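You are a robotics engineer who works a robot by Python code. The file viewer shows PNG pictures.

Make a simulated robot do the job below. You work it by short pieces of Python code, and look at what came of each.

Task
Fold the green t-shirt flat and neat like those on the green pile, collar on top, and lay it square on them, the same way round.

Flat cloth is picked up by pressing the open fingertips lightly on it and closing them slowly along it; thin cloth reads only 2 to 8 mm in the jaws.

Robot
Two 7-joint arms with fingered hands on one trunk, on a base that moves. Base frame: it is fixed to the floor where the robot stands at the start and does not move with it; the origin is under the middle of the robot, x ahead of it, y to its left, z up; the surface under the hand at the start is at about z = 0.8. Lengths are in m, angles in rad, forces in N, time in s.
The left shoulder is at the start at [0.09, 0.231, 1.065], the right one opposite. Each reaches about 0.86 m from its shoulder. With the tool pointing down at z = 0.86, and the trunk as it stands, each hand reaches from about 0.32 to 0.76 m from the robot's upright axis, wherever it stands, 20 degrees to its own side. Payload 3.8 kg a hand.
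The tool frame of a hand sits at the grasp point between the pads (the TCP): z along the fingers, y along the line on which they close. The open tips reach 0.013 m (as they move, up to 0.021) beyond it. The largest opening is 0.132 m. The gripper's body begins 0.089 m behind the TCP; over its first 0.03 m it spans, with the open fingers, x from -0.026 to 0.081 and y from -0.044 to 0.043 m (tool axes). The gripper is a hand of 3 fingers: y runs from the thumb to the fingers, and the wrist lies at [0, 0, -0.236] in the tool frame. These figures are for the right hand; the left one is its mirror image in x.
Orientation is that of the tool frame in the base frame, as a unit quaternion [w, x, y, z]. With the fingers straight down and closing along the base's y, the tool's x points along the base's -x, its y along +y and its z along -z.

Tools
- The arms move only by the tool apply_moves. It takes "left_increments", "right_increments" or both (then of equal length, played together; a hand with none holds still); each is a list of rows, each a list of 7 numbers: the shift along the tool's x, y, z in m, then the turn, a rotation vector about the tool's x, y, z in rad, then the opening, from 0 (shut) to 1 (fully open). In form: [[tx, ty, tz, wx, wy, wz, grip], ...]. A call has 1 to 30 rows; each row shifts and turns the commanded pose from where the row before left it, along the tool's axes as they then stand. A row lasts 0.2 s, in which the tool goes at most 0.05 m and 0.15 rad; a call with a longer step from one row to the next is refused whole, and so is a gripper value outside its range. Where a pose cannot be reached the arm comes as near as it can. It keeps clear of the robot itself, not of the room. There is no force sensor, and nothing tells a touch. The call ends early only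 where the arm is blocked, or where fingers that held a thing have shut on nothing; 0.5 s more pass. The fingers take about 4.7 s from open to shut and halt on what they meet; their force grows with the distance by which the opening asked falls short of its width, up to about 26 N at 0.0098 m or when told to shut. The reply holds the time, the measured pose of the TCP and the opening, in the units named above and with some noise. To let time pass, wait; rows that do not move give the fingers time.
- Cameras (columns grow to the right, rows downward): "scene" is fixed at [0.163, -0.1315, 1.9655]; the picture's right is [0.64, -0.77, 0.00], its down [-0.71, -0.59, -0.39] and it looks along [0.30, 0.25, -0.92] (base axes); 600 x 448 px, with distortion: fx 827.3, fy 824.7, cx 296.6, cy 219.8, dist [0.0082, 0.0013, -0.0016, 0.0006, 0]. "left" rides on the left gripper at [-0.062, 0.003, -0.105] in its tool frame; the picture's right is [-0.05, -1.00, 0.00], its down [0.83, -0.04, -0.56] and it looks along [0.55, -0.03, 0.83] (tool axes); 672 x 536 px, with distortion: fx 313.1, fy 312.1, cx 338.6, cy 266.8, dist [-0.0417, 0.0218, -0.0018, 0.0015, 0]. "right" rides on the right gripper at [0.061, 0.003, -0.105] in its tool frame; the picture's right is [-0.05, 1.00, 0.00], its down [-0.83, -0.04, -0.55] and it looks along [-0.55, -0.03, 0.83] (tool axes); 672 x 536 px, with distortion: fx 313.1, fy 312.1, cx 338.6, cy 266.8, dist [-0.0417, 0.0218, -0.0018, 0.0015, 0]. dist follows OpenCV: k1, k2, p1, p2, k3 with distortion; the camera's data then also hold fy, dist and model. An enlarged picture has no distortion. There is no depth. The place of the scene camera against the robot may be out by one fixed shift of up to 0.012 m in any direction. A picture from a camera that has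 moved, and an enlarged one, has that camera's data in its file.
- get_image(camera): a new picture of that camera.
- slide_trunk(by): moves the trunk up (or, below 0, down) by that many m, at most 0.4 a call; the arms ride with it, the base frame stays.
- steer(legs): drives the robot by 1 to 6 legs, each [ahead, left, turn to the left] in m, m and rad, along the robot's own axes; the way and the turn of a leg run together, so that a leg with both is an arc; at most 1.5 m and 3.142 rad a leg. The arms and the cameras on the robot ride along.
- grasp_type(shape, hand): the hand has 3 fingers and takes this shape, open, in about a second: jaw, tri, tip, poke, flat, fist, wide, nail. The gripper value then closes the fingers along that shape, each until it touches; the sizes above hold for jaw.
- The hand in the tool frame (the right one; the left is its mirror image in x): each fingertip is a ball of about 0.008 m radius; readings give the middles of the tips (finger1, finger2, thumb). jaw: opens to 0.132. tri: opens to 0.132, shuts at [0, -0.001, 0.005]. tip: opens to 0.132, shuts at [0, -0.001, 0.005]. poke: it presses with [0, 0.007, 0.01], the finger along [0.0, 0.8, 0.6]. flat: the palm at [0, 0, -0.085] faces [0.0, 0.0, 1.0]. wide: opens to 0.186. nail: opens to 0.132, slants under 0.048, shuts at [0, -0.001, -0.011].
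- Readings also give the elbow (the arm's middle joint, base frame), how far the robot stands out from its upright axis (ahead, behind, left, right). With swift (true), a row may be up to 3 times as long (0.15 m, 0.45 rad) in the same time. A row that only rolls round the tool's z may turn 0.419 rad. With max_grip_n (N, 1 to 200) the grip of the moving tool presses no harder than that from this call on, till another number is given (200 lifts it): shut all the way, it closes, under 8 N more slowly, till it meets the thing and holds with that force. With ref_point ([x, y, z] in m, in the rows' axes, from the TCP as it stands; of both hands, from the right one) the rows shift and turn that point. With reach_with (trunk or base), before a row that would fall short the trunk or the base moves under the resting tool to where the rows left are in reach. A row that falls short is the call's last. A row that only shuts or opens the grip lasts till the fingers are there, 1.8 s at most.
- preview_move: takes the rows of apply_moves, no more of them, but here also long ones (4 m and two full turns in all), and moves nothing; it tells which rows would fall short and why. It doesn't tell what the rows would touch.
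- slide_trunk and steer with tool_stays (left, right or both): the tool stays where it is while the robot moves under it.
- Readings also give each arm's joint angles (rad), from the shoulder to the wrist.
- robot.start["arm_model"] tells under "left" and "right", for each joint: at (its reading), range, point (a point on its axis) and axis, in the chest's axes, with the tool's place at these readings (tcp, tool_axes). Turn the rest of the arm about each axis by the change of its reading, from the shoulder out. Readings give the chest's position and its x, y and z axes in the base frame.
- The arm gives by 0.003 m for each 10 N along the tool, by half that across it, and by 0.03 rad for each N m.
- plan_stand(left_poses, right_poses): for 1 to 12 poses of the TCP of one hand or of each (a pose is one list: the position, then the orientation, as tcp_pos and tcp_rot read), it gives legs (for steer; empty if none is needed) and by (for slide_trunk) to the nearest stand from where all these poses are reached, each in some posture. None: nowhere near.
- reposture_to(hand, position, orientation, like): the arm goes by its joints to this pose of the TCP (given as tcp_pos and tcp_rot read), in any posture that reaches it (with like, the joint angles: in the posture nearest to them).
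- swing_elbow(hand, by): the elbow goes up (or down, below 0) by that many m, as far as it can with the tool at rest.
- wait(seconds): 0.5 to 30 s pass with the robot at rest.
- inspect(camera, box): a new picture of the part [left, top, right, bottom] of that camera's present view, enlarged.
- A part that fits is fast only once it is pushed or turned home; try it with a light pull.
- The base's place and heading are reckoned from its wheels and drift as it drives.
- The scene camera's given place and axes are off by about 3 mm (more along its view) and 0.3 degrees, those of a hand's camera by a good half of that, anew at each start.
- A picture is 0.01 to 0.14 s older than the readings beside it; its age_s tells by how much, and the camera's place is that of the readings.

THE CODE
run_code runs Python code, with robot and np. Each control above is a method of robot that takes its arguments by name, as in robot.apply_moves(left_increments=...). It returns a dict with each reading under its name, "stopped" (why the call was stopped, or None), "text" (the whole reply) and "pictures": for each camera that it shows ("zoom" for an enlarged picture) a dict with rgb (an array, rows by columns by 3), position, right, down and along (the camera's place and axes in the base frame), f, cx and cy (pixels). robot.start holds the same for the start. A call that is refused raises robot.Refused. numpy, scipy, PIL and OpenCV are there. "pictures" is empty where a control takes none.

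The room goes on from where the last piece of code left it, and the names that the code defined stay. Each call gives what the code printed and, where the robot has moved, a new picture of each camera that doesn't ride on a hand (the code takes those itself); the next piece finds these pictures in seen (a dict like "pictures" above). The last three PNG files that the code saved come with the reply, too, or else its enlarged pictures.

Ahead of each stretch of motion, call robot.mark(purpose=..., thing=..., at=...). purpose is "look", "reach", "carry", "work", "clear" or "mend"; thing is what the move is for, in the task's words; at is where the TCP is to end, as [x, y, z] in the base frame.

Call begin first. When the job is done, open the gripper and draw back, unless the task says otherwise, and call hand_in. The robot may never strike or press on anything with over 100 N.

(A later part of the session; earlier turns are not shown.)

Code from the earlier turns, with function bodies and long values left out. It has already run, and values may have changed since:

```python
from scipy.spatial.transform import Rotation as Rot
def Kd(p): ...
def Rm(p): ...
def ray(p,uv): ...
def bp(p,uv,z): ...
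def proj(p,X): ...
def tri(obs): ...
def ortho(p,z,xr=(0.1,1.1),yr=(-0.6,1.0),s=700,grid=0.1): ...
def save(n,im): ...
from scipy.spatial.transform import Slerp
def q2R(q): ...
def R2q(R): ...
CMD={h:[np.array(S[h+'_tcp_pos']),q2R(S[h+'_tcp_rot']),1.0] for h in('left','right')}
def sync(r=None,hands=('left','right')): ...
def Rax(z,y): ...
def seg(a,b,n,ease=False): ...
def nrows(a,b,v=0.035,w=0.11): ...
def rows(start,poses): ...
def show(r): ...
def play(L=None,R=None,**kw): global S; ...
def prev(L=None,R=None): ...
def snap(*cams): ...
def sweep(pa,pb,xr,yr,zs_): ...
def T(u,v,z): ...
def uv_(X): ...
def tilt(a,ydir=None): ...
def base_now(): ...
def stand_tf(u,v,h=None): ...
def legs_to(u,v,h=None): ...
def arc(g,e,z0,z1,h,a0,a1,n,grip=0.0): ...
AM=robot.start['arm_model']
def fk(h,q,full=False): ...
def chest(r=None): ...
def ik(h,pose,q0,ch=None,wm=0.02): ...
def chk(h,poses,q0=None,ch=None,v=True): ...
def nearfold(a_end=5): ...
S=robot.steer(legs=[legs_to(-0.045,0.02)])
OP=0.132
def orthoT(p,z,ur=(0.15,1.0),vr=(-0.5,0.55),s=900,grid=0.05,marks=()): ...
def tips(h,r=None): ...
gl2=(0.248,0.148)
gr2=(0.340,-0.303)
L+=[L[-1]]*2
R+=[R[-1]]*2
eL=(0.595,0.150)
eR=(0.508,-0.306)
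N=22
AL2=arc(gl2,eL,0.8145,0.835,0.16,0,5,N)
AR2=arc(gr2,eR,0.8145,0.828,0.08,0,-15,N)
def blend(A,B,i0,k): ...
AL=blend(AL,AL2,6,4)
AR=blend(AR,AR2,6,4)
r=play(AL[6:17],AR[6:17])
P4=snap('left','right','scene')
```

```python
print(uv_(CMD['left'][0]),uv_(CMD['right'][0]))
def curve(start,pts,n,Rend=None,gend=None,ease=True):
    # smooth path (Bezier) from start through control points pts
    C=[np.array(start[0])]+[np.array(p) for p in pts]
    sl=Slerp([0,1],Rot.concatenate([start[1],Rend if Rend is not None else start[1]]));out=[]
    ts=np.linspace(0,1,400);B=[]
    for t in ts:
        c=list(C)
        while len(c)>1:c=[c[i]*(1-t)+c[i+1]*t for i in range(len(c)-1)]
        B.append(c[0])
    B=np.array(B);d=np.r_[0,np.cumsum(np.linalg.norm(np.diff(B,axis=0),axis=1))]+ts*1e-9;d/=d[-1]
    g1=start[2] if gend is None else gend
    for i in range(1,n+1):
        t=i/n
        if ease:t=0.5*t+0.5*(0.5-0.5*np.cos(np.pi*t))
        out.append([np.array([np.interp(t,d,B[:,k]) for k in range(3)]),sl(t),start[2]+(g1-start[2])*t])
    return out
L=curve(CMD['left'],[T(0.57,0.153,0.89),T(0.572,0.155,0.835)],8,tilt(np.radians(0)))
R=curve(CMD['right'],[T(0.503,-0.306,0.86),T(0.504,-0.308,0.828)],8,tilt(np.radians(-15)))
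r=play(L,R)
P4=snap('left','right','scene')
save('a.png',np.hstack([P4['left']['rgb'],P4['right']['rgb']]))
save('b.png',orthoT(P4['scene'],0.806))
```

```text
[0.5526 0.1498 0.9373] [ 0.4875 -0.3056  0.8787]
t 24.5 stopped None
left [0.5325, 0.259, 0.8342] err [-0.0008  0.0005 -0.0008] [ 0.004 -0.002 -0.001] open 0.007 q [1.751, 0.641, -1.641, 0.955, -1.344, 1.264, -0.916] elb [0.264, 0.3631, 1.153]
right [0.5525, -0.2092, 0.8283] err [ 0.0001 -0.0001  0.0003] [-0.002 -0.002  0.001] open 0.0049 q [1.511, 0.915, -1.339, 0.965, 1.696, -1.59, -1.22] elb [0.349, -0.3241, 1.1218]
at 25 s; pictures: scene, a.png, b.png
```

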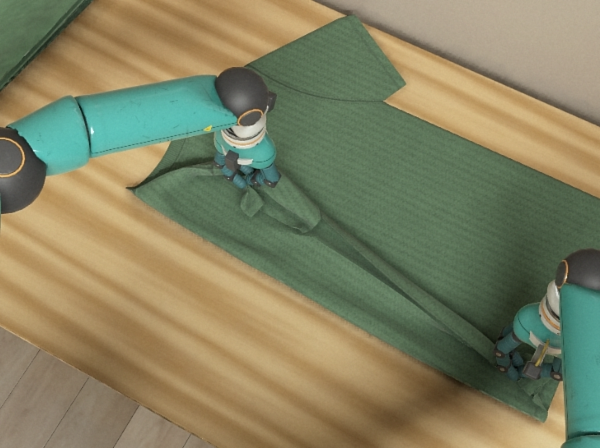

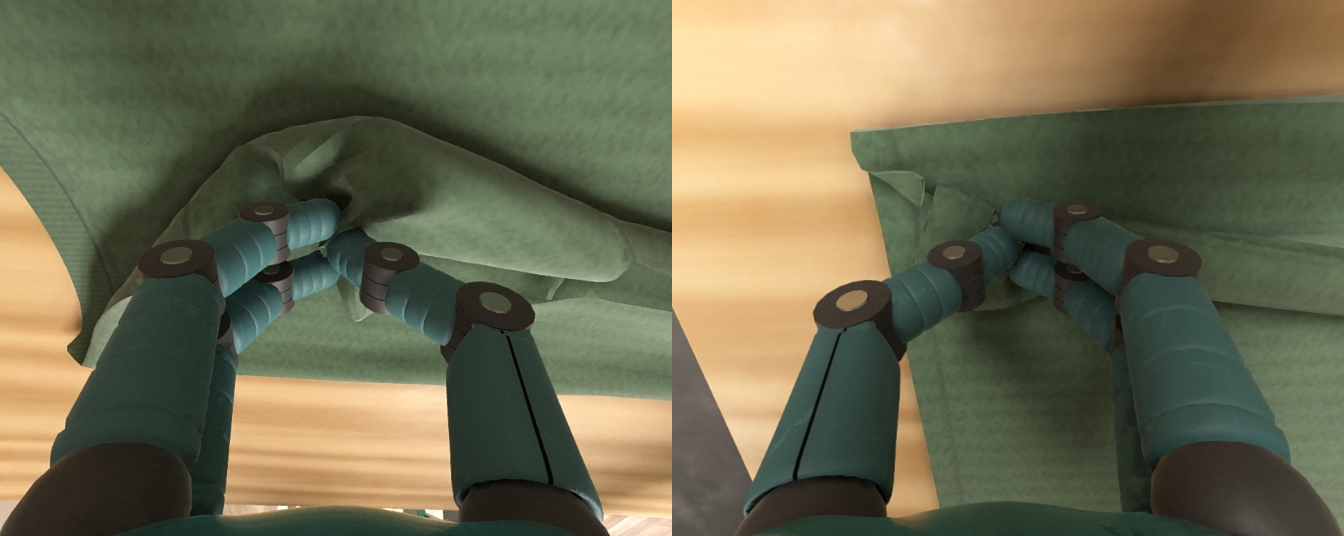

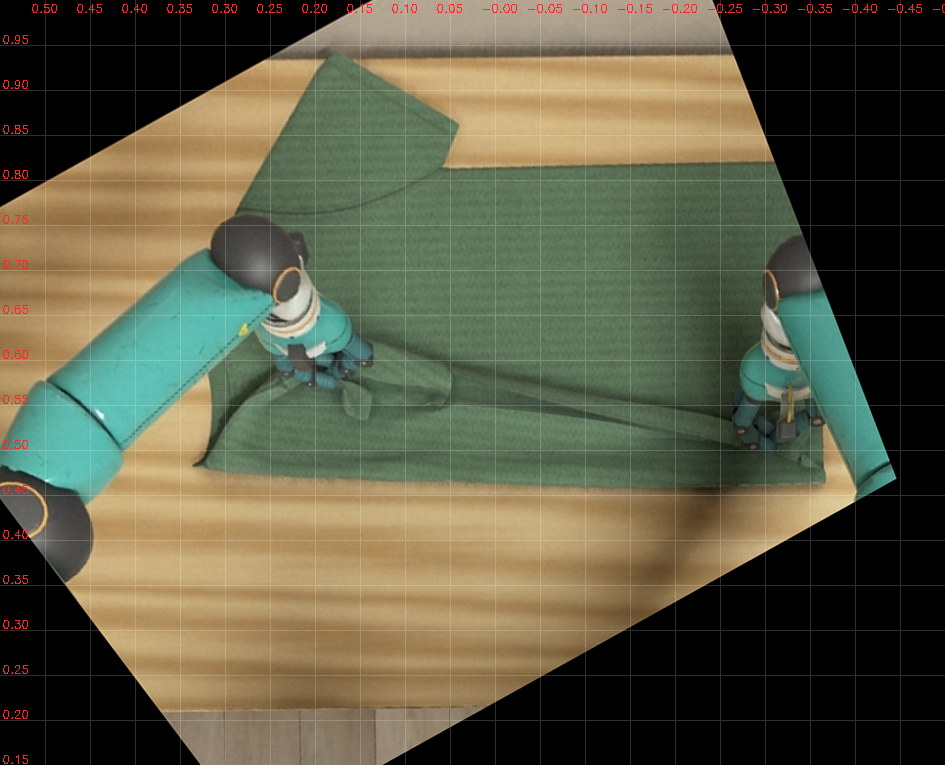

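```python
za=robot.inspect(camera='scene',box=[110,110,370,300])['pictures']['zoom']
zb=robot.inspect(camera='scene',box=[380,270,600,440])['pictures']['zoom']
zc_=robot.inspect(camera='left',box=[130,80,530,400])['pictures']['zoom']
```

```text
at 25 s; pictures: 105_zoom.png, 106_zoom.png, 107_zoom.png
```

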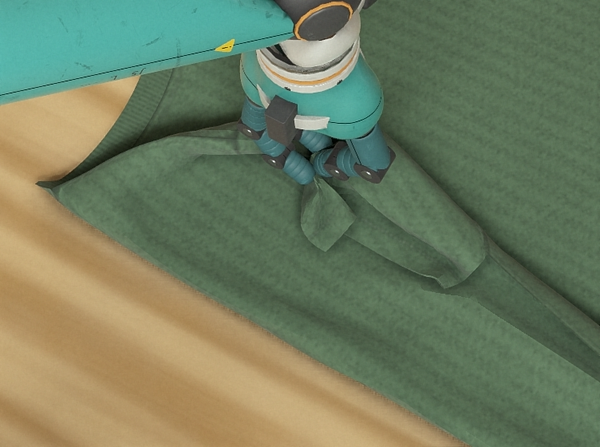

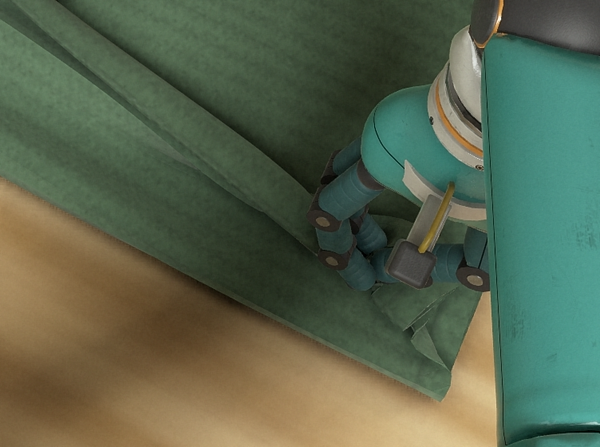

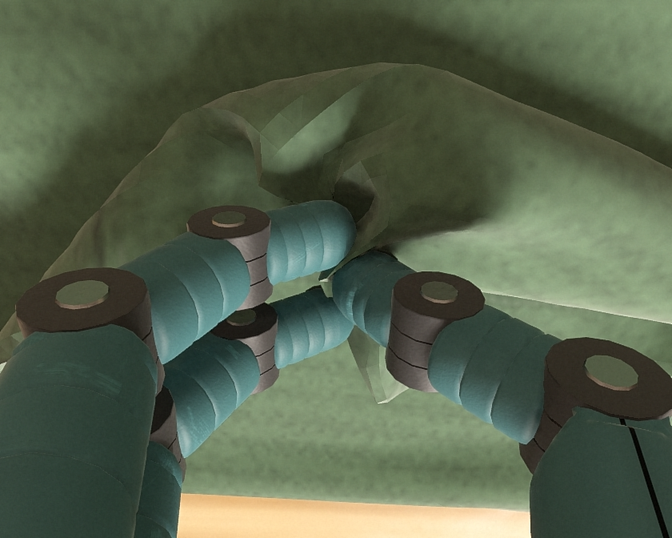

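```python
def poly(start,pts,ns,tilts=None,smooth=1):
    # polyline through waypoints [(pos,Rot,grip)], ns rows per leg, corners slightly rounded
    out=[];a=start
    for b,n in zip(pts,ns): out+=seg(a,b,n);a=b
    for _ in range(smooth):
        ps=[np.array(start[0])]+[o[0] for o in out]
        for i in range(1,len(ps)-1): out[i-1]=[0.25*ps[i-1]+0.5*ps[i]+0.25*ps[i+1],out[i-1][1],out[i-1][2]]
    return out
tl=lambda d:tilt(np.radians(d))
robot.mark(purpose='mend',thing='green t-shirt, near crease',at=T(0.36,0.152,0.935).tolist())
L=poly(CMD['left'],[[T(0.48,0.153,0.94),tl(0),0],[T(0.41,0.152,0.955),tl(0),0],[T(0.36,0.152,0.93),tl(0),0]],[5,3,3])
R=poly(CMD['right'],[[T(0.46,-0.308,0.875),tl(-10),0],[T(0.42,-0.308,0.882),tl(-5),0],[T(0.39,-0.308,0.868),tl(0),0]],[5,3,3])
r=play(L,R)
P4=snap('left','right','scene')
save('a.png',np.hstack([P4['left']['rgb'],P4['right']['rgb']]))
save('b.png',orthoT(P4['scene'],0.804))
```

```text
t 27.2 stopped None
left [0.3248, 0.2162, 0.93] err [-0.0007  0.      0.    ] [0.004 0.    0.001] open 0.007 q [1.981, 1.11, -1.674, 2.084, -1.407, 1.241, -0.23] elb [0.1829, 0.4639, 1.2572]
right [0.44, -0.2306, 0.8682] err [-0.0004 -0.0004  0.0002] [0.002 0.002 0.001] open 0.0048 q [1.407, 1.438, -1.292, 1.939, 1.566, -1.318, -0.749] elb [0.2621, -0.4579, 1.179]
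at 28 s; pictures: scene, a.png, b.png
```

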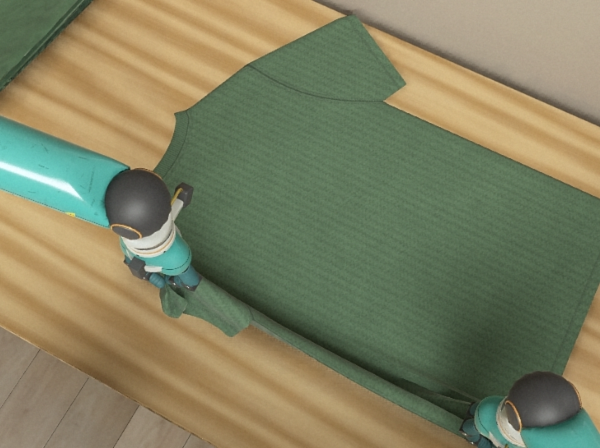

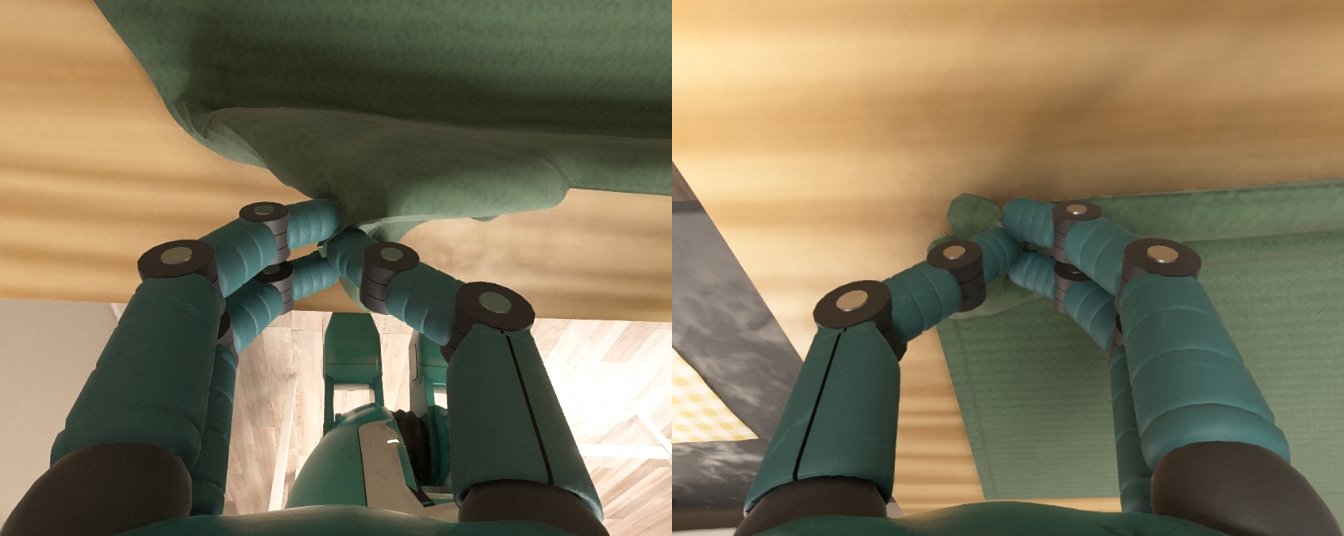

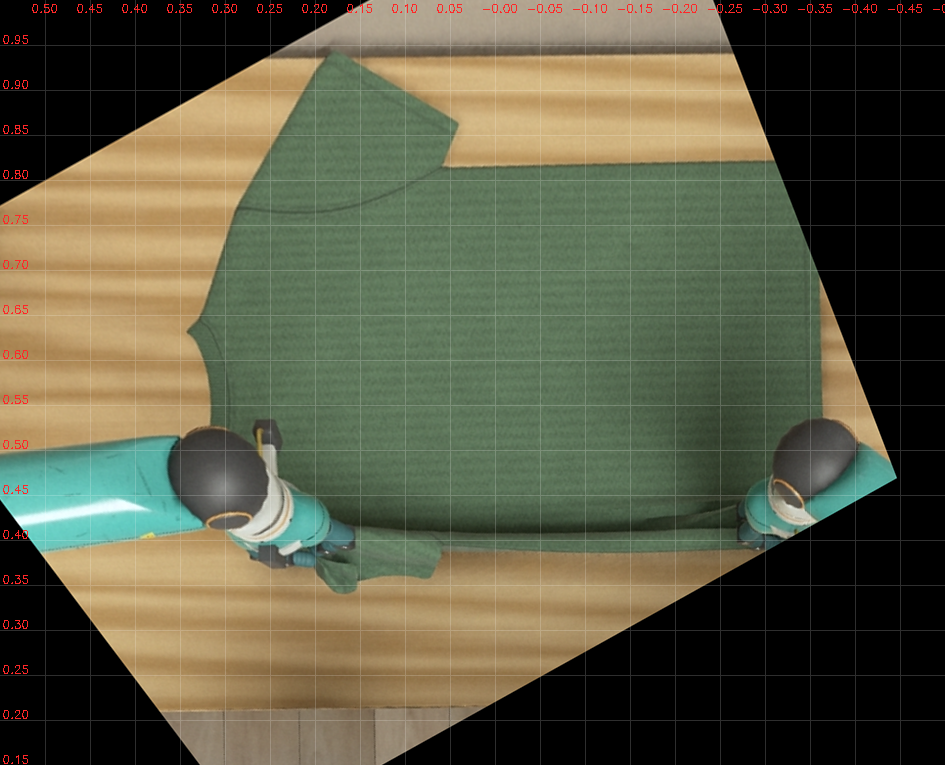

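```python
robot.mark(purpose='work',thing='green t-shirt, fold the near side over',at=T(0.545,0.156,0.833).tolist())
L=poly(CMD['left'],[[T(0.43,0.154,0.948),tl(-8),0],[T(0.545,0.156,0.833),tl(-8),0]],[4,9])
R=poly(CMD['right'],[[T(0.432,-0.308,0.882),tl(-10),0],[T(0.488,-0.308,0.828),tl(-22),0]],[4,9])
prev(L,R)
r=play(L,R)
P4=snap('left','right','scene')
save('a.png',np.hstack([P4['left']['rgb'],P4['right']['rgb']]))
save('b.png',orthoT(P4['scene'],0.806))
```

```text
every row is in reach
left fingertips at the last pose, as now bent (base frame): [[0.516, 0.264, 0.828], [0.493, 0.259, 0.831], [0.507, 0.251, 0.833]]
right fingertips at the last pose, as now bent (base frame): [[0.524, -0.209, 0.83], [0.545, -0.204, 0.82], [0.537, -0.217, 0.827]]
t 30.9 stopped None
left [0.5058, 0.2552, 0.8328] err [-0.0008  0.0007 -0.0002] [0.001 0.001 0.   ] open 0.007 q [1.744, 0.609, -1.66, 0.888, -1.236, 1.374, -0.977] elb [0.2659, 0.3538, 1.151]
right [0.5365, -0.2128, 0.8283] err [-0.0002 -0.0008  0.0003] [ 0.001 -0.006 -0.001] open 0.0048 q [1.518, 0.853, -1.368, 0.848, 1.738, -1.693, -1.278] elb [0.3528, -0.3059, 1.117]
at 31 s; pictures: scene, a.png, b.png
```

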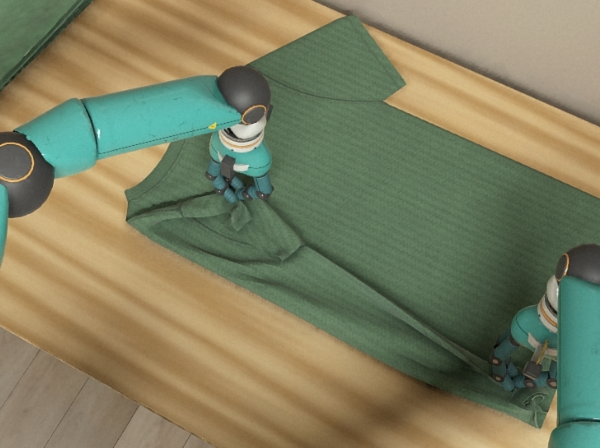

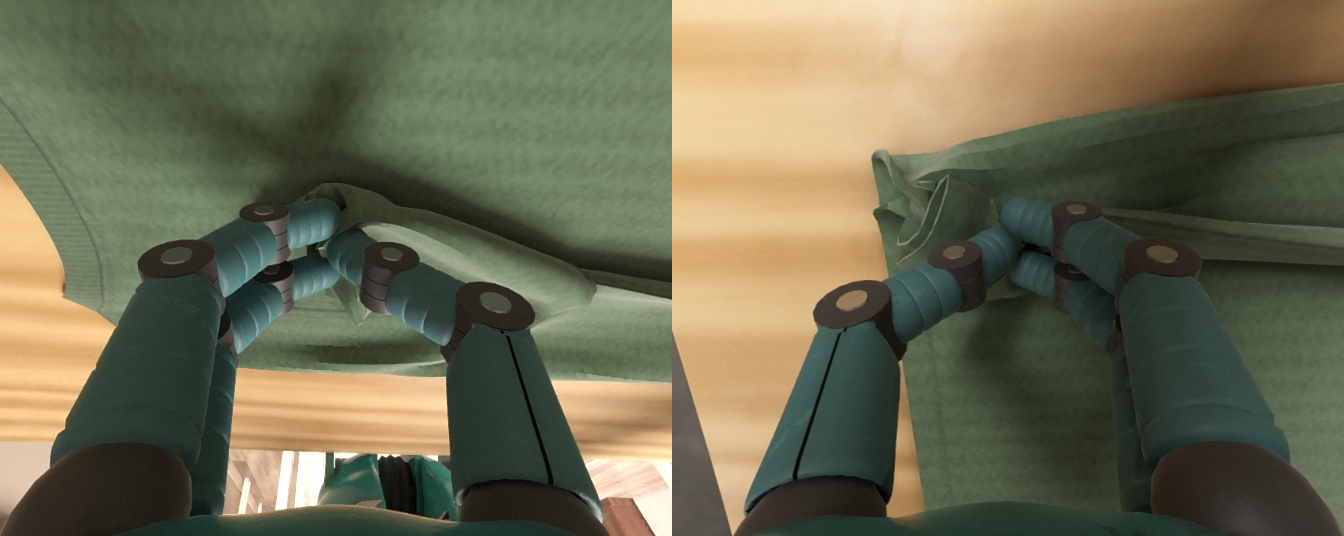

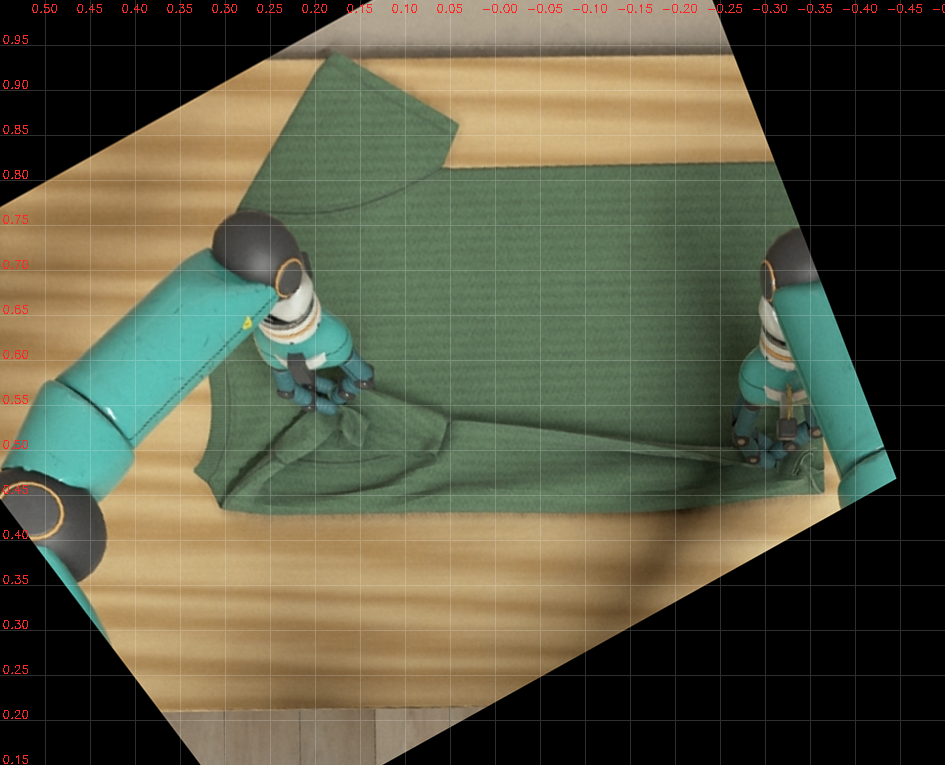

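```python
za=robot.inspect(camera='scene',box=[110,140,350,320])['pictures']['zoom']
zb=robot.inspect(camera='scene',box=[420,320,590,448])['pictures']['zoom']
zc_=robot.inspect(camera='right',box=[170,100,470,340])['pictures']['zoom']
```

```text
at 31 s; pictures: 119_zoom.png, 120_zoom.png, 121_zoom.png
```

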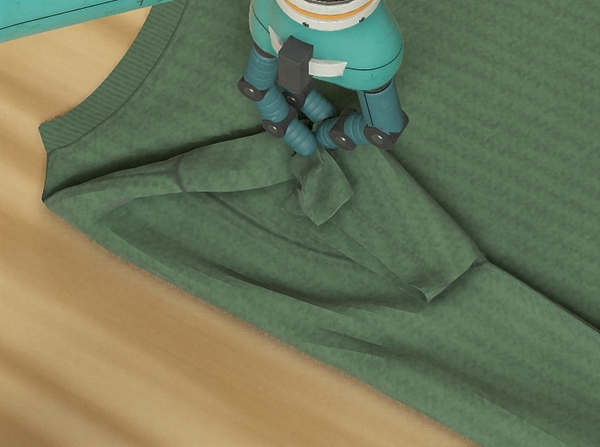

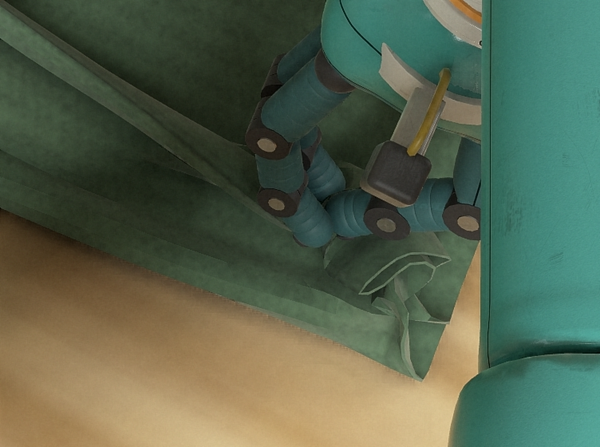

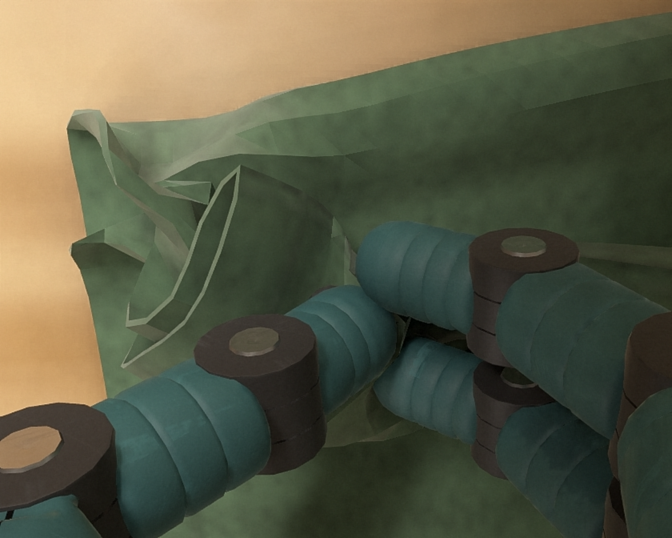

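```python
print(S['robot x, y, heading'],S['chest position'],S['stands out'])
for (ul,al,ur,ar) in [(0.88,30,0.795,10),(0.88,25,0.795,0),(0.88,20,0.795,10),(0.86,20,0.795,5),(0.88,35,0.795,20),(0.88,15,0.795,15),(0.88,45,0.795,25)]:
    r=robot.plan_stand(left_poses=[[*T(ul,0.15,0.815),*R2q(tl(al))]],right_poses=[[*T(ur,-0.33,0.815),*R2q(tl(ar))]])
    print(ul,al,ur,ar,r['legs'],r['by'])
cp,cR=chest();sh=cR@np.array(AM['left']['point'][1])+cp;print(uv_(sh))
p,R_,pts=fk('left',[2,1,-1.6,0.035,0,0,0],True);print(np.linalg.norm(pts[5]-pts[1]))
```

```text
[-0.0502, 0.0069, 0.183] [-0.041, 0.0065, 1.1541] [0.7, 0.28, 0.37, 0.44]
0.88 30 0.795 10 [[0.225, -0.075, 0.0]] 0.0
0.88 25 0.795 0 [[0.225, -0.075, 0.0]] 0.0
0.88 20 0.795 10 [[0.225, -0.075, 0.0]] 0.0
0.86 20 0.795 5 [[0.225, -0.075, 0.0]] 0.0
0.88 35 0.795 20 [[0.225, -0.075, 0.0]] 0.0
0.88 15 0.795 15 [[0.225, -0.075, 0.0], [0.0, 0.0, -0.262]] 0.0
0.88 45 0.795 25 [[0.225, -0.075, 0.0]] 0.0
[1.0000e-04 2.4510e-01 1.1823e+00]
0.6209070660392472
at 31 s; pictures: scene
```

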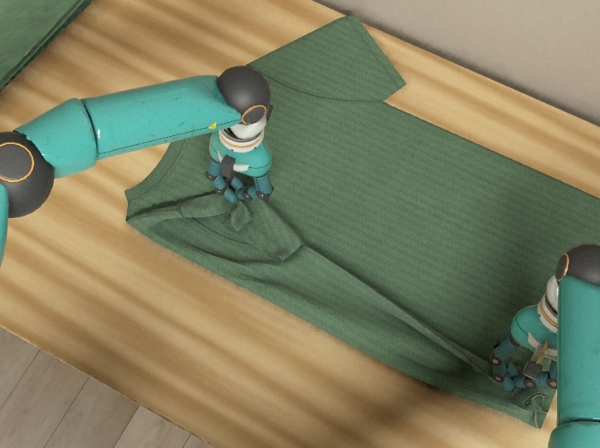

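```python
r=robot.plan_stand(left_poses=[[*T(0.90,0.15,0.815),*R2q(tl(0))]],right_poses=[[*T(0.88,-0.33,0.815),*R2q(tl(0))]]);print(r['legs'],r['by'])
lg=legs_to(0.15,-0.06);print(lg)
S=robot.steer(legs=[lg],tool_stays='both');show(S);print(S['robot x, y, heading'],uv_(np.r_[S['robot x, y, heading'][:2],0]),S['chest position'],S['stands out'])
P4=snap('left','right','scene')
save('a.png',np.hstack([P4['left']['rgb'],P4['right']['rgb']]))
```

```text
None None
[0.19833006373759962, -0.07535724070425617, 0.003750229963393248]
t 36.1 stopped None
left [0.4975, 0.256, 0.8324] err [-0.0091  0.0015 -0.0006] [ 0.003  0.001 -0.006] open 0.007 q [1.758, 1.204, -1.77, 2.0, -1.461, 1.148, -0.469] elb [0.3572, 0.4631, 1.205]
right [0.5305, -0.2111, 0.8279] err [-0.0062  0.0009 -0.0001] [-0.003 -0.002 -0.004] open 0.0048 q [1.386, 1.237, -1.363, 1.977, 1.745, -1.468, -0.569] elb [0.503, -0.456, 1.1391]
[0.15, -0.0317, 0.187] [ 0.1415 -0.059   0.    ] [0.1612, -0.0314, 1.1529] [0.5, 0.28, 0.53, 0.55]
at 36 s; pictures: scene, a.png
```

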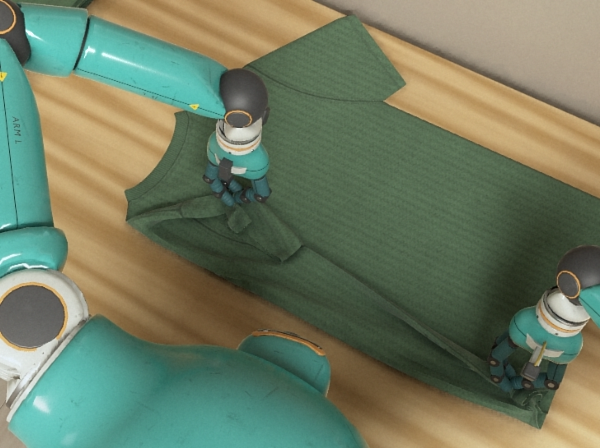

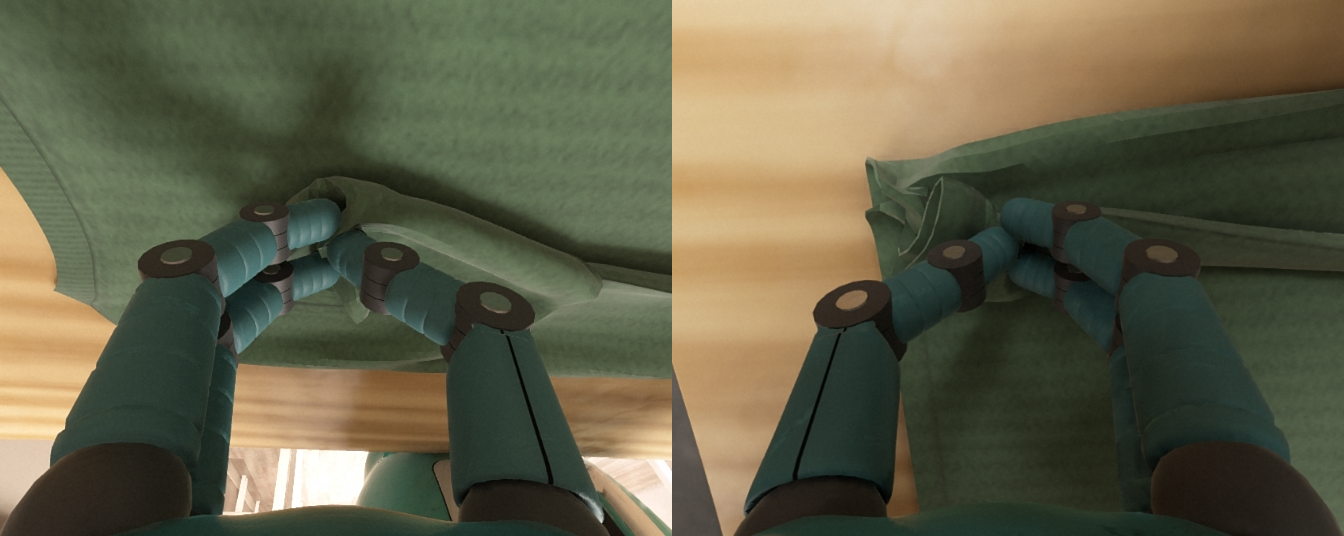

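```python
sync()
robot.mark(purpose='work',thing='green t-shirt, draw the near flap flat',at=T(0.585,0.16,0.838).tolist())
L=seg(CMD['left'],[T(0.585,0.160,0.838),tl(-38),0],10,True)
R=seg(CMD['right'],[T(0.532,-0.322,0.834),tl(-48),0],10,True)
pr=prev(L,R)
if 'every row' in pr['text']:
    r=play(L,R)
    P4=snap('left','right','scene')
    save('a.png',np.hstack([P4['left']['rgb'],P4['right']['rgb']]))
    save('b.png',orthoT(P4['scene'],0.806))
```

```text
every row is in reach
left fingertips at the last pose, as now bent (base frame): [[0.551, 0.274, 0.828], [0.533, 0.271, 0.843], [0.546, 0.262, 0.838]]
right fingertips at the last pose, as now bent (base frame): [[0.571, -0.215, 0.841], [0.586, -0.21, 0.822], [0.583, -0.223, 0.833]]
t 38.7 stopped None
left [0.5445, 0.2654, 0.8389] err [-0.0006 -0.0004  0.0009] [ 0.    -0.003 -0.002] open 0.0068 q [1.665, 0.831, -1.71, 1.162, -0.993, 1.677, -0.993] elb [0.431, 0.3861, 1.1469]
right [0.5822, -0.2173, 0.8342] err [-0.0003  0.0003  0.0002] [ 0.    -0.002  0.001] open 0.0048 q [1.447, 0.918, -1.452, 1.241, 2.032, -1.878, -0.946] elb [0.5459, -0.3689, 1.1041]
at 39 s; pictures: scene, a.png, b.png
```

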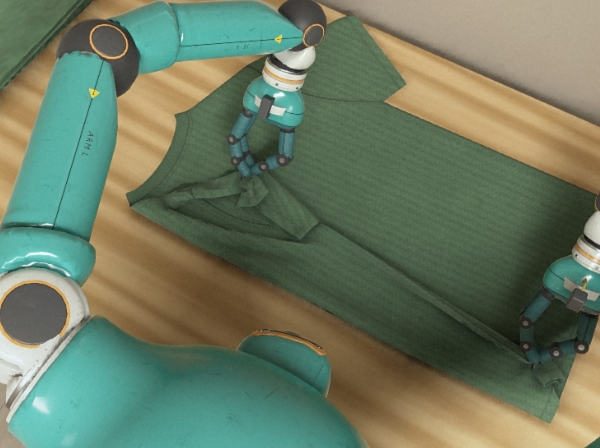

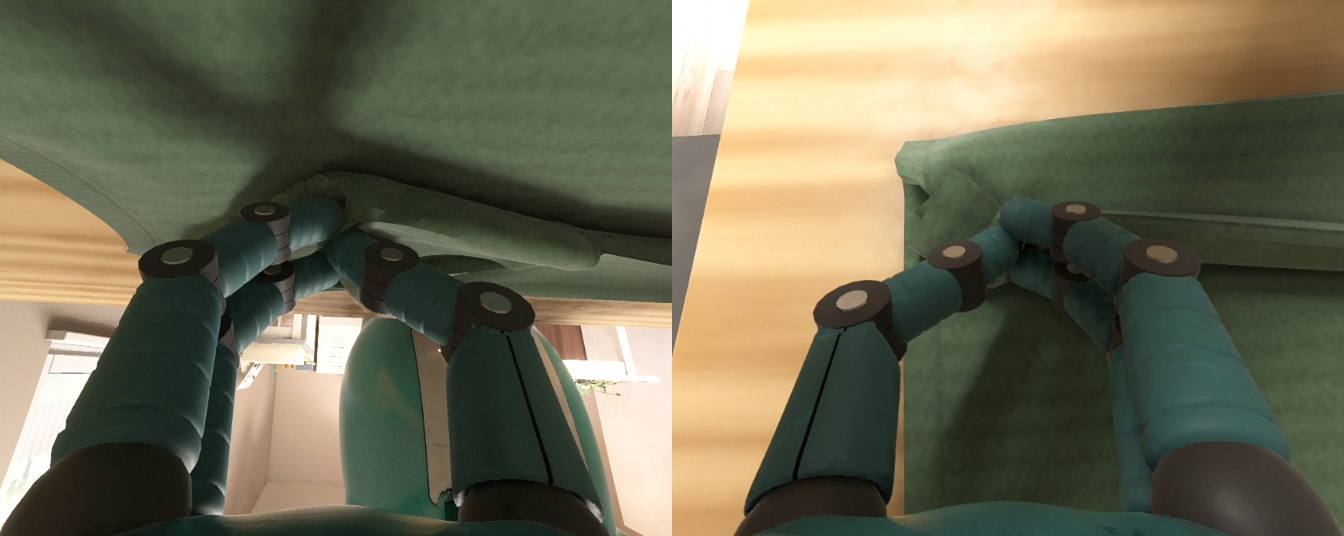

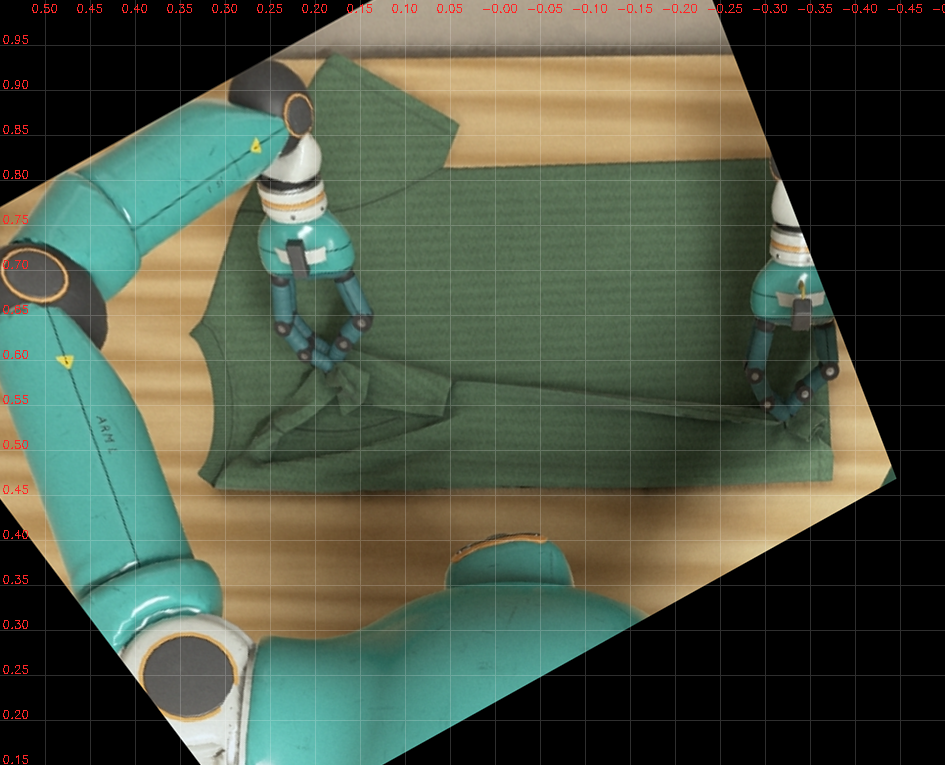

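```python
robot.mark(purpose='mend',thing='green t-shirt, near crease',at=T(0.51,0.158,0.836).tolist())
L=poly(CMD['left'],[[T(0.48,0.158,0.925),tl(-35),0],[T(0.40,0.156,0.94),tl(-30),0],[T(0.343,0.155,0.92),tl(-25),0]],[5,3,3])
R=poly(CMD['right'],[[T(0.47,-0.319,0.875),tl(-40),0],[T(0.415,-0.317,0.878),tl(-30),0],[T(0.372,-0.316,0.86),tl(-20),0]],[5,3,3])
L2=poly(L[-1],[[T(0.415,0.157,0.926),tl(-35),0],[T(0.510,0.158,0.836),tl(-38),0]],[4,8])
R2=poly(R[-1],[[T(0.428,-0.317,0.878),tl(-35),0],[T(0.478,-0.318,0.834),tl(-48),0]],[4,8])
pr=prev(L+L2,R+R2)
if 'every row' in pr['text']:
    r=play(L,R)
    P4=snap('left','right','scene')
    save('a.png',np.hstack([P4['left']['rgb'],P4['right']['rgb']]))
    save('b.png',orthoT(P4['scene'],0.804))
```

```text
every row is in reach
left fingertips at the last pose, as now bent (base frame): [[0.478, 0.258, 0.827], [0.46, 0.253, 0.841], [0.472, 0.246, 0.836]]
right fingertips at the last pose, as now bent (base frame): [[0.518, -0.221, 0.841], [0.532, -0.216, 0.823], [0.529, -0.229, 0.834]]
t 41.7 stopped None
left [0.3082, 0.2155, 0.9199] err [-0.0001 -0.0005 -0.0001] [0.001 0.003 0.002] open 0.0068 q [2.117, 1.386, -2.021, 2.506, -1.138, 1.154, -0.323] elb [0.3051, 0.475, 1.2812]
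right [0.4231, -0.2411, 0.8604] err [-0.0011  0.0003  0.0004] [ 0.001 -0.002 -0.004] open 0.0046 q [1.375, 1.484, -1.388, 2.445, 1.695, -1.368, -0.346] elb [0.4548, -0.506, 1.178]
at 42 s; pictures: scene, a.png, b.png
```

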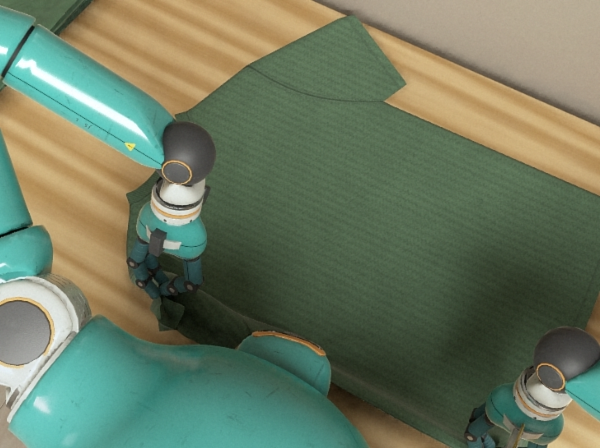

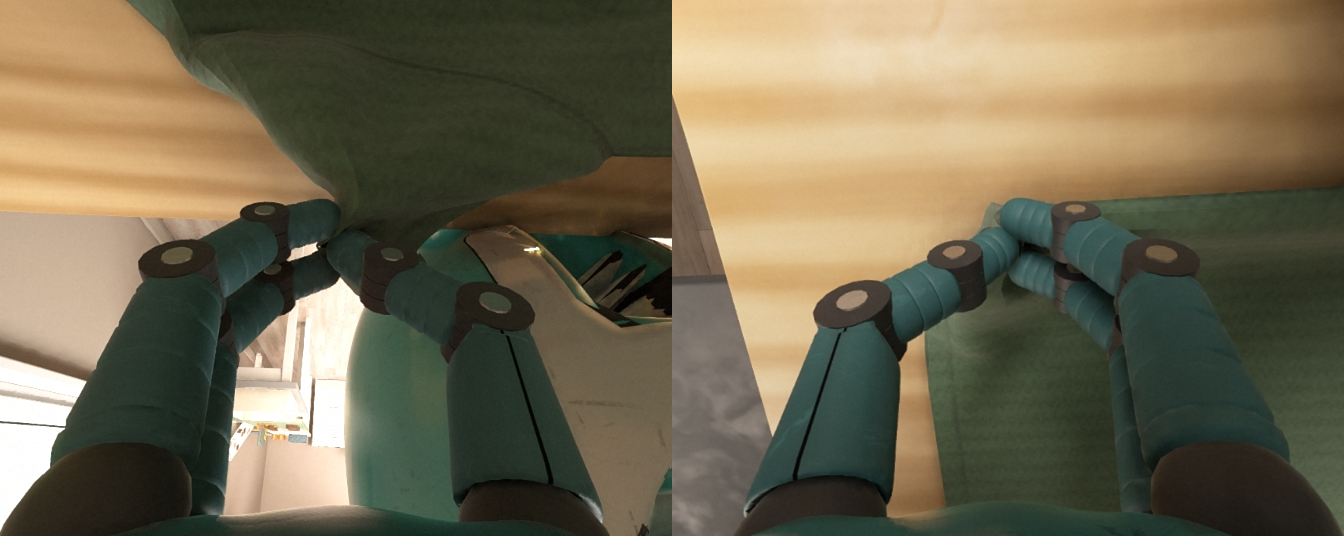

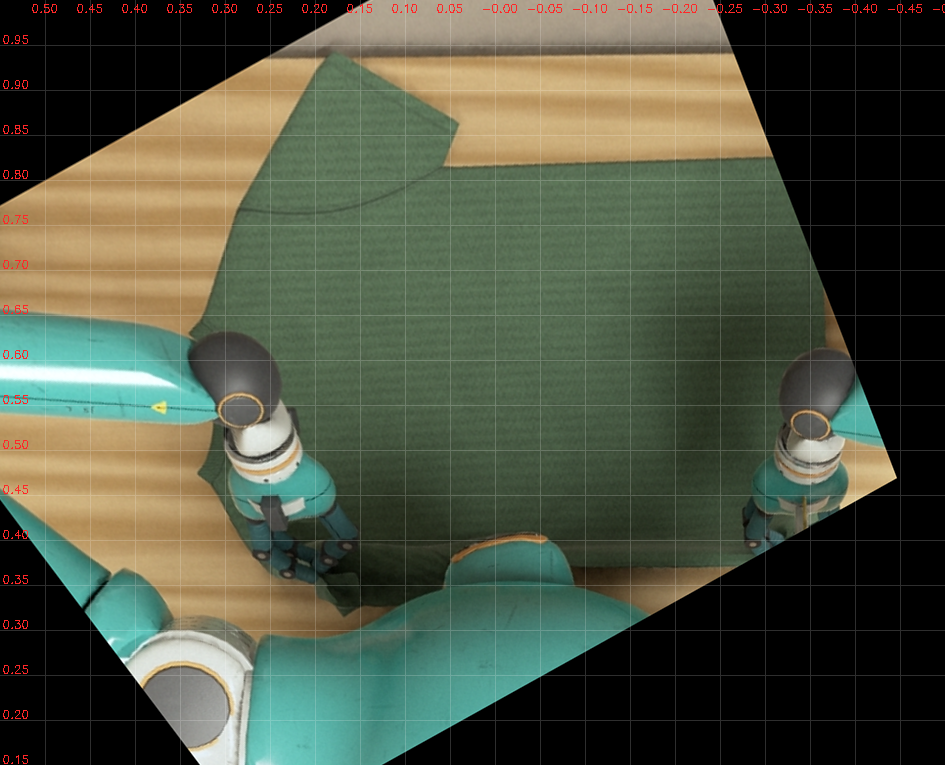

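```python
robot.mark(purpose='work',thing='green t-shirt, fold the near side over',at=T(0.51,0.158,0.836).tolist())
r=play(L2,R2)
P4=snap('left','right','scene')
save('a.png',np.hstack([P4['left']['rgb'],P4['right']['rgb']]))
save('b.png',orthoT(P4['scene'],0.806))
```

```text
t 45.2 stopped None
left [0.4713, 0.2493, 0.8355] err [-0.0005 -0.0006 -0.0005] [-0.001 -0.    -0.004] open 0.0066 q [1.82, 0.965, -1.972, 1.576, -0.88, 1.405, -0.88] elb [0.412, 0.4111, 1.196]
right [0.5283, -0.2234, 0.8345] err [-0.0004  0.0003  0.0005] [-0.001  0.004  0.002] open 0.0037 q [1.412, 1.042, -1.457, 1.534, 2.059, -1.778, -0.808] elb [0.5309, -0.4062, 1.111]
at 45 s; pictures: scene, a.png, b.png
```

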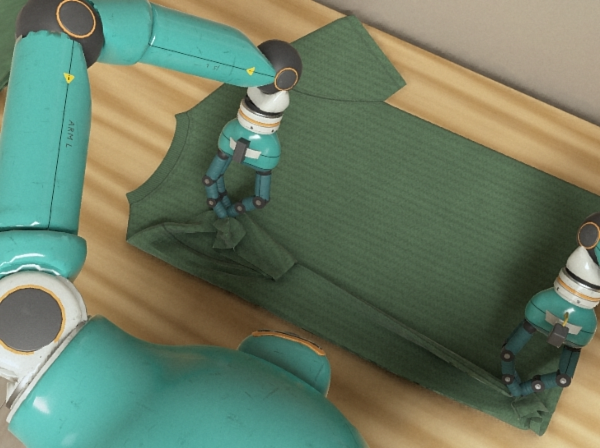

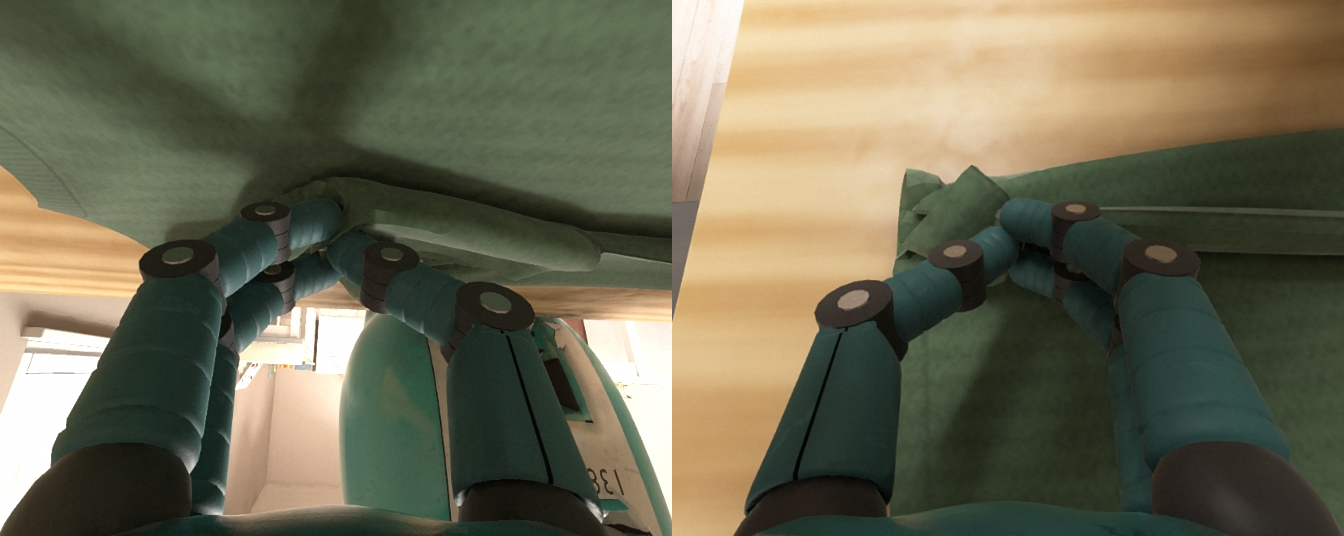

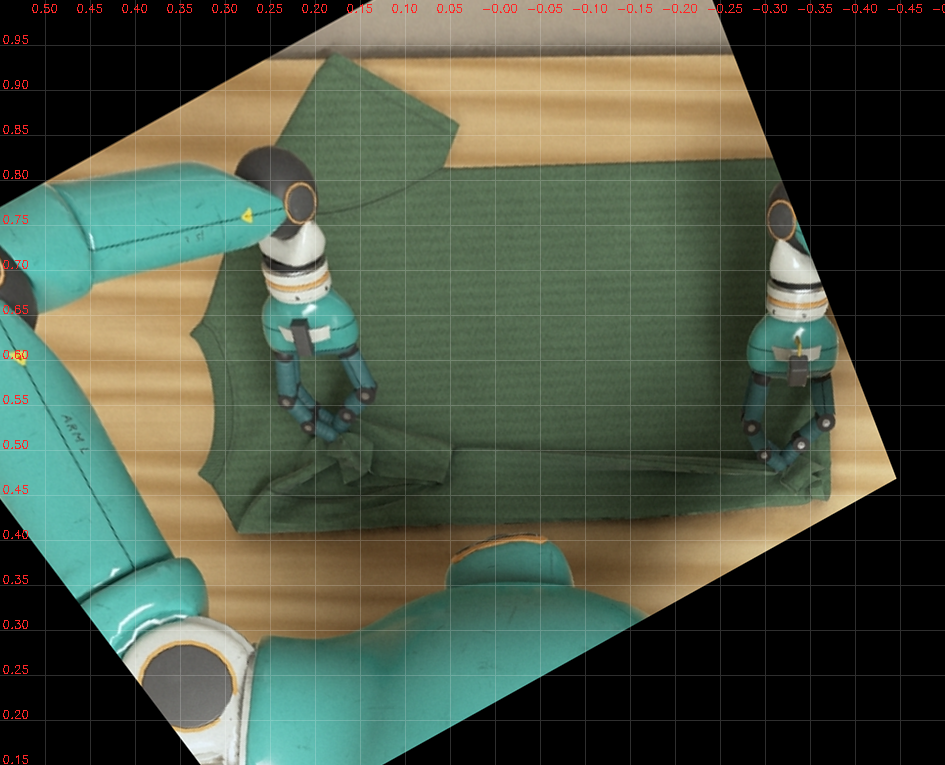

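```python
L=seg(CMD['left'],[T(0.528,0.158,0.834),tl(-38),0],3);R=seg(CMD['right'],[T(0.487,-0.320,0.834),tl(-48),0],3)
r=play(L,R)
robot.mark(purpose='clear',thing='green t-shirt',at=T(0.62,0.155,0.92).tolist())
g=0.04/OP
L=seg(CMD['left'],[T(0.532,0.158,0.835),tl(-38),g],8);R=seg(CMD['right'],[T(0.492,-0.322,0.835),tl(-48),g],8)
L+=seg(L[-1],[T(0.64,0.155,0.925),tl(-10),g],8,True);R+=seg(R[-1],[T(0.60,-0.325,0.925),tl(-20),g],8,True)
r=play(L,R)
P4=snap('left','right','scene')
save('a.png',np.hstack([P4['left']['rgb'],P4['right']['rgb']]))
save('b.png',orthoT(P4['scene'],0.806))
```

```text
t 46.4 stopped None
left [0.4895, 0.2531, 0.8343] err [ 0.     -0.0002  0.0003] [-0.001 -0.003 -0.004] open 0.0066 q [1.806, 0.93, -1.958, 1.484, -0.871, 1.445, -0.92] elb [0.418, 0.4031, 1.1899]
right [0.5378, -0.2242, 0.8347] err [-0.0001 -0.0002  0.0007] [0.    0.001 0.   ] open 0.0036 q [1.415, 1.028, -1.454, 1.491, 2.054, -1.796, -0.833] elb [0.5329, -0.402, 1.1098]
t 51.7 stopped None
left [0.5995, 0.2708, 0.9255] err [-0.0006 -0.0003  0.0005] [-0.002 -0.004 -0.004] open 0.0394 q [2.059, 1.051, -1.923, 1.56, -1.07, 1.293, -0.826] elb [0.3939, 0.4109, 1.2649]
right [0.6496, -0.2085, 0.9253] err [-0.0003 -0.0006  0.0003] [0.003 0.005 0.004] open 0.0398 q [1.635, 1.152, -1.342, 1.546, 1.89, -1.709, -0.815] elb [0.5309, -0.4129, 1.1809]
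at 52 s; pictures: scene, a.png, b.png
```

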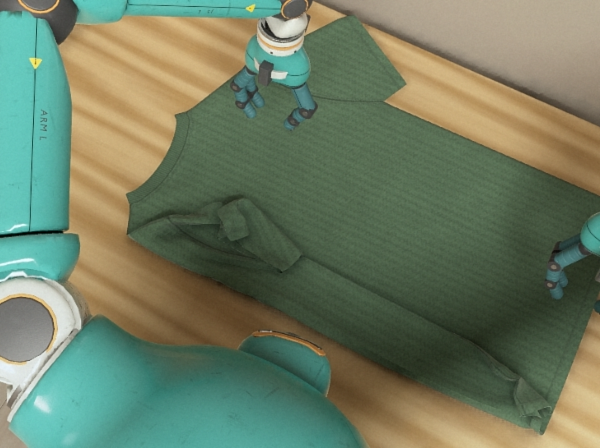

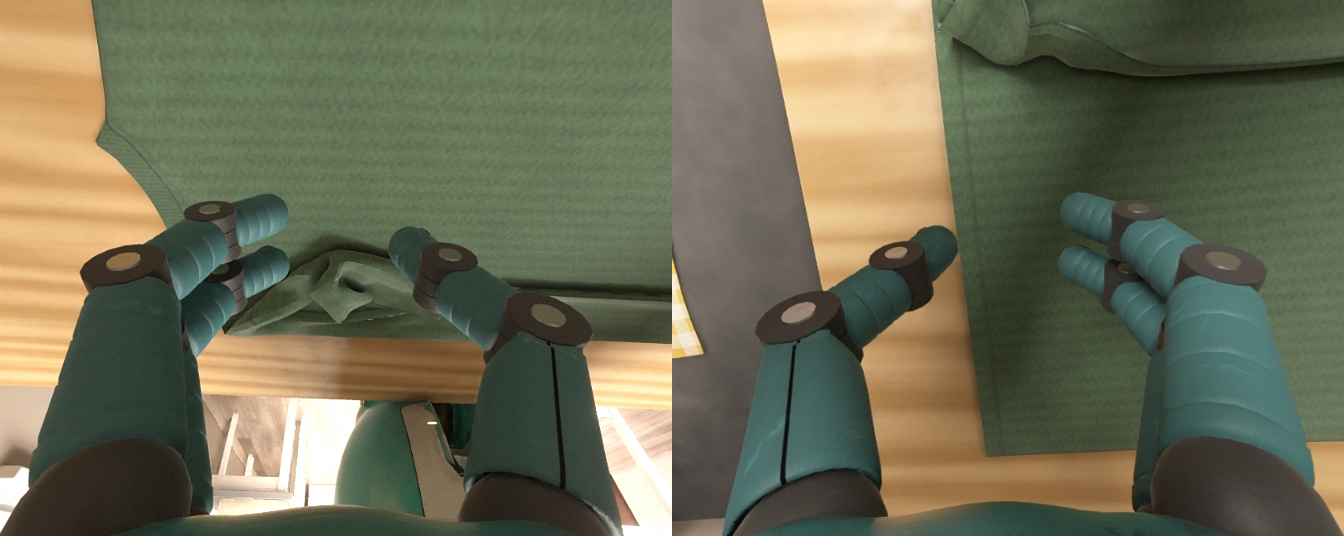

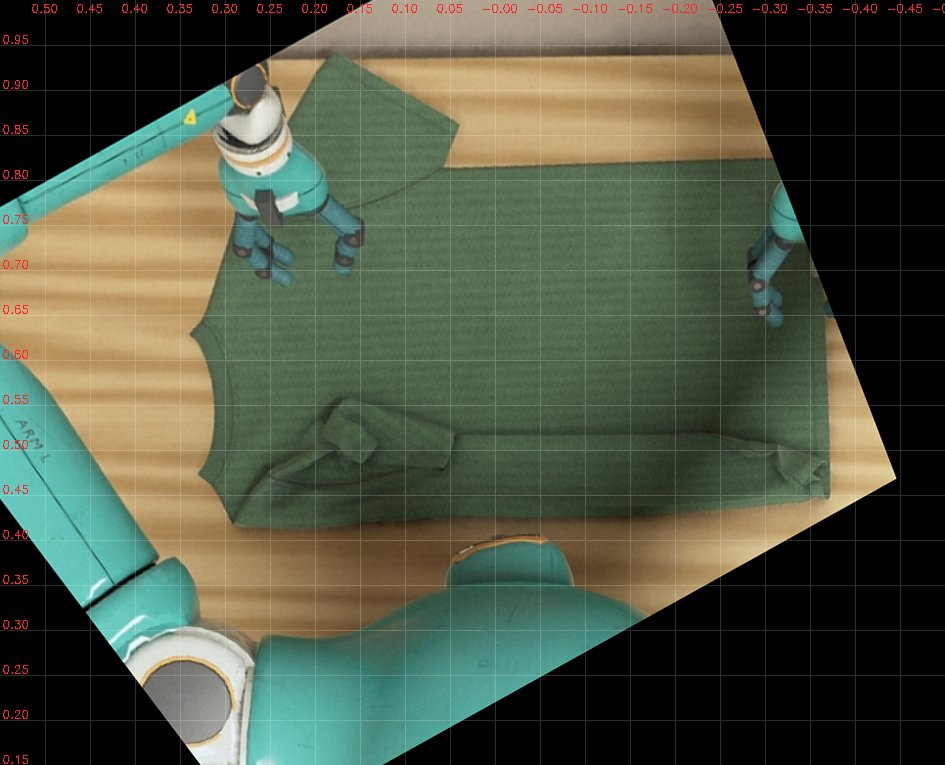

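```python
za=robot.inspect(camera='scene',box=[115,160,335,325])['pictures']['zoom']
zb=robot.inspect(camera='scene',box=[440,330,590,442])['pictures']['zoom']
zc_=robot.inspect(camera='left',box=[210,190,450,380])['pictures']['zoom']
```

```text
at 52 s; pictures: 159_zoom.png, 160_zoom.png, 161_zoom.png
```

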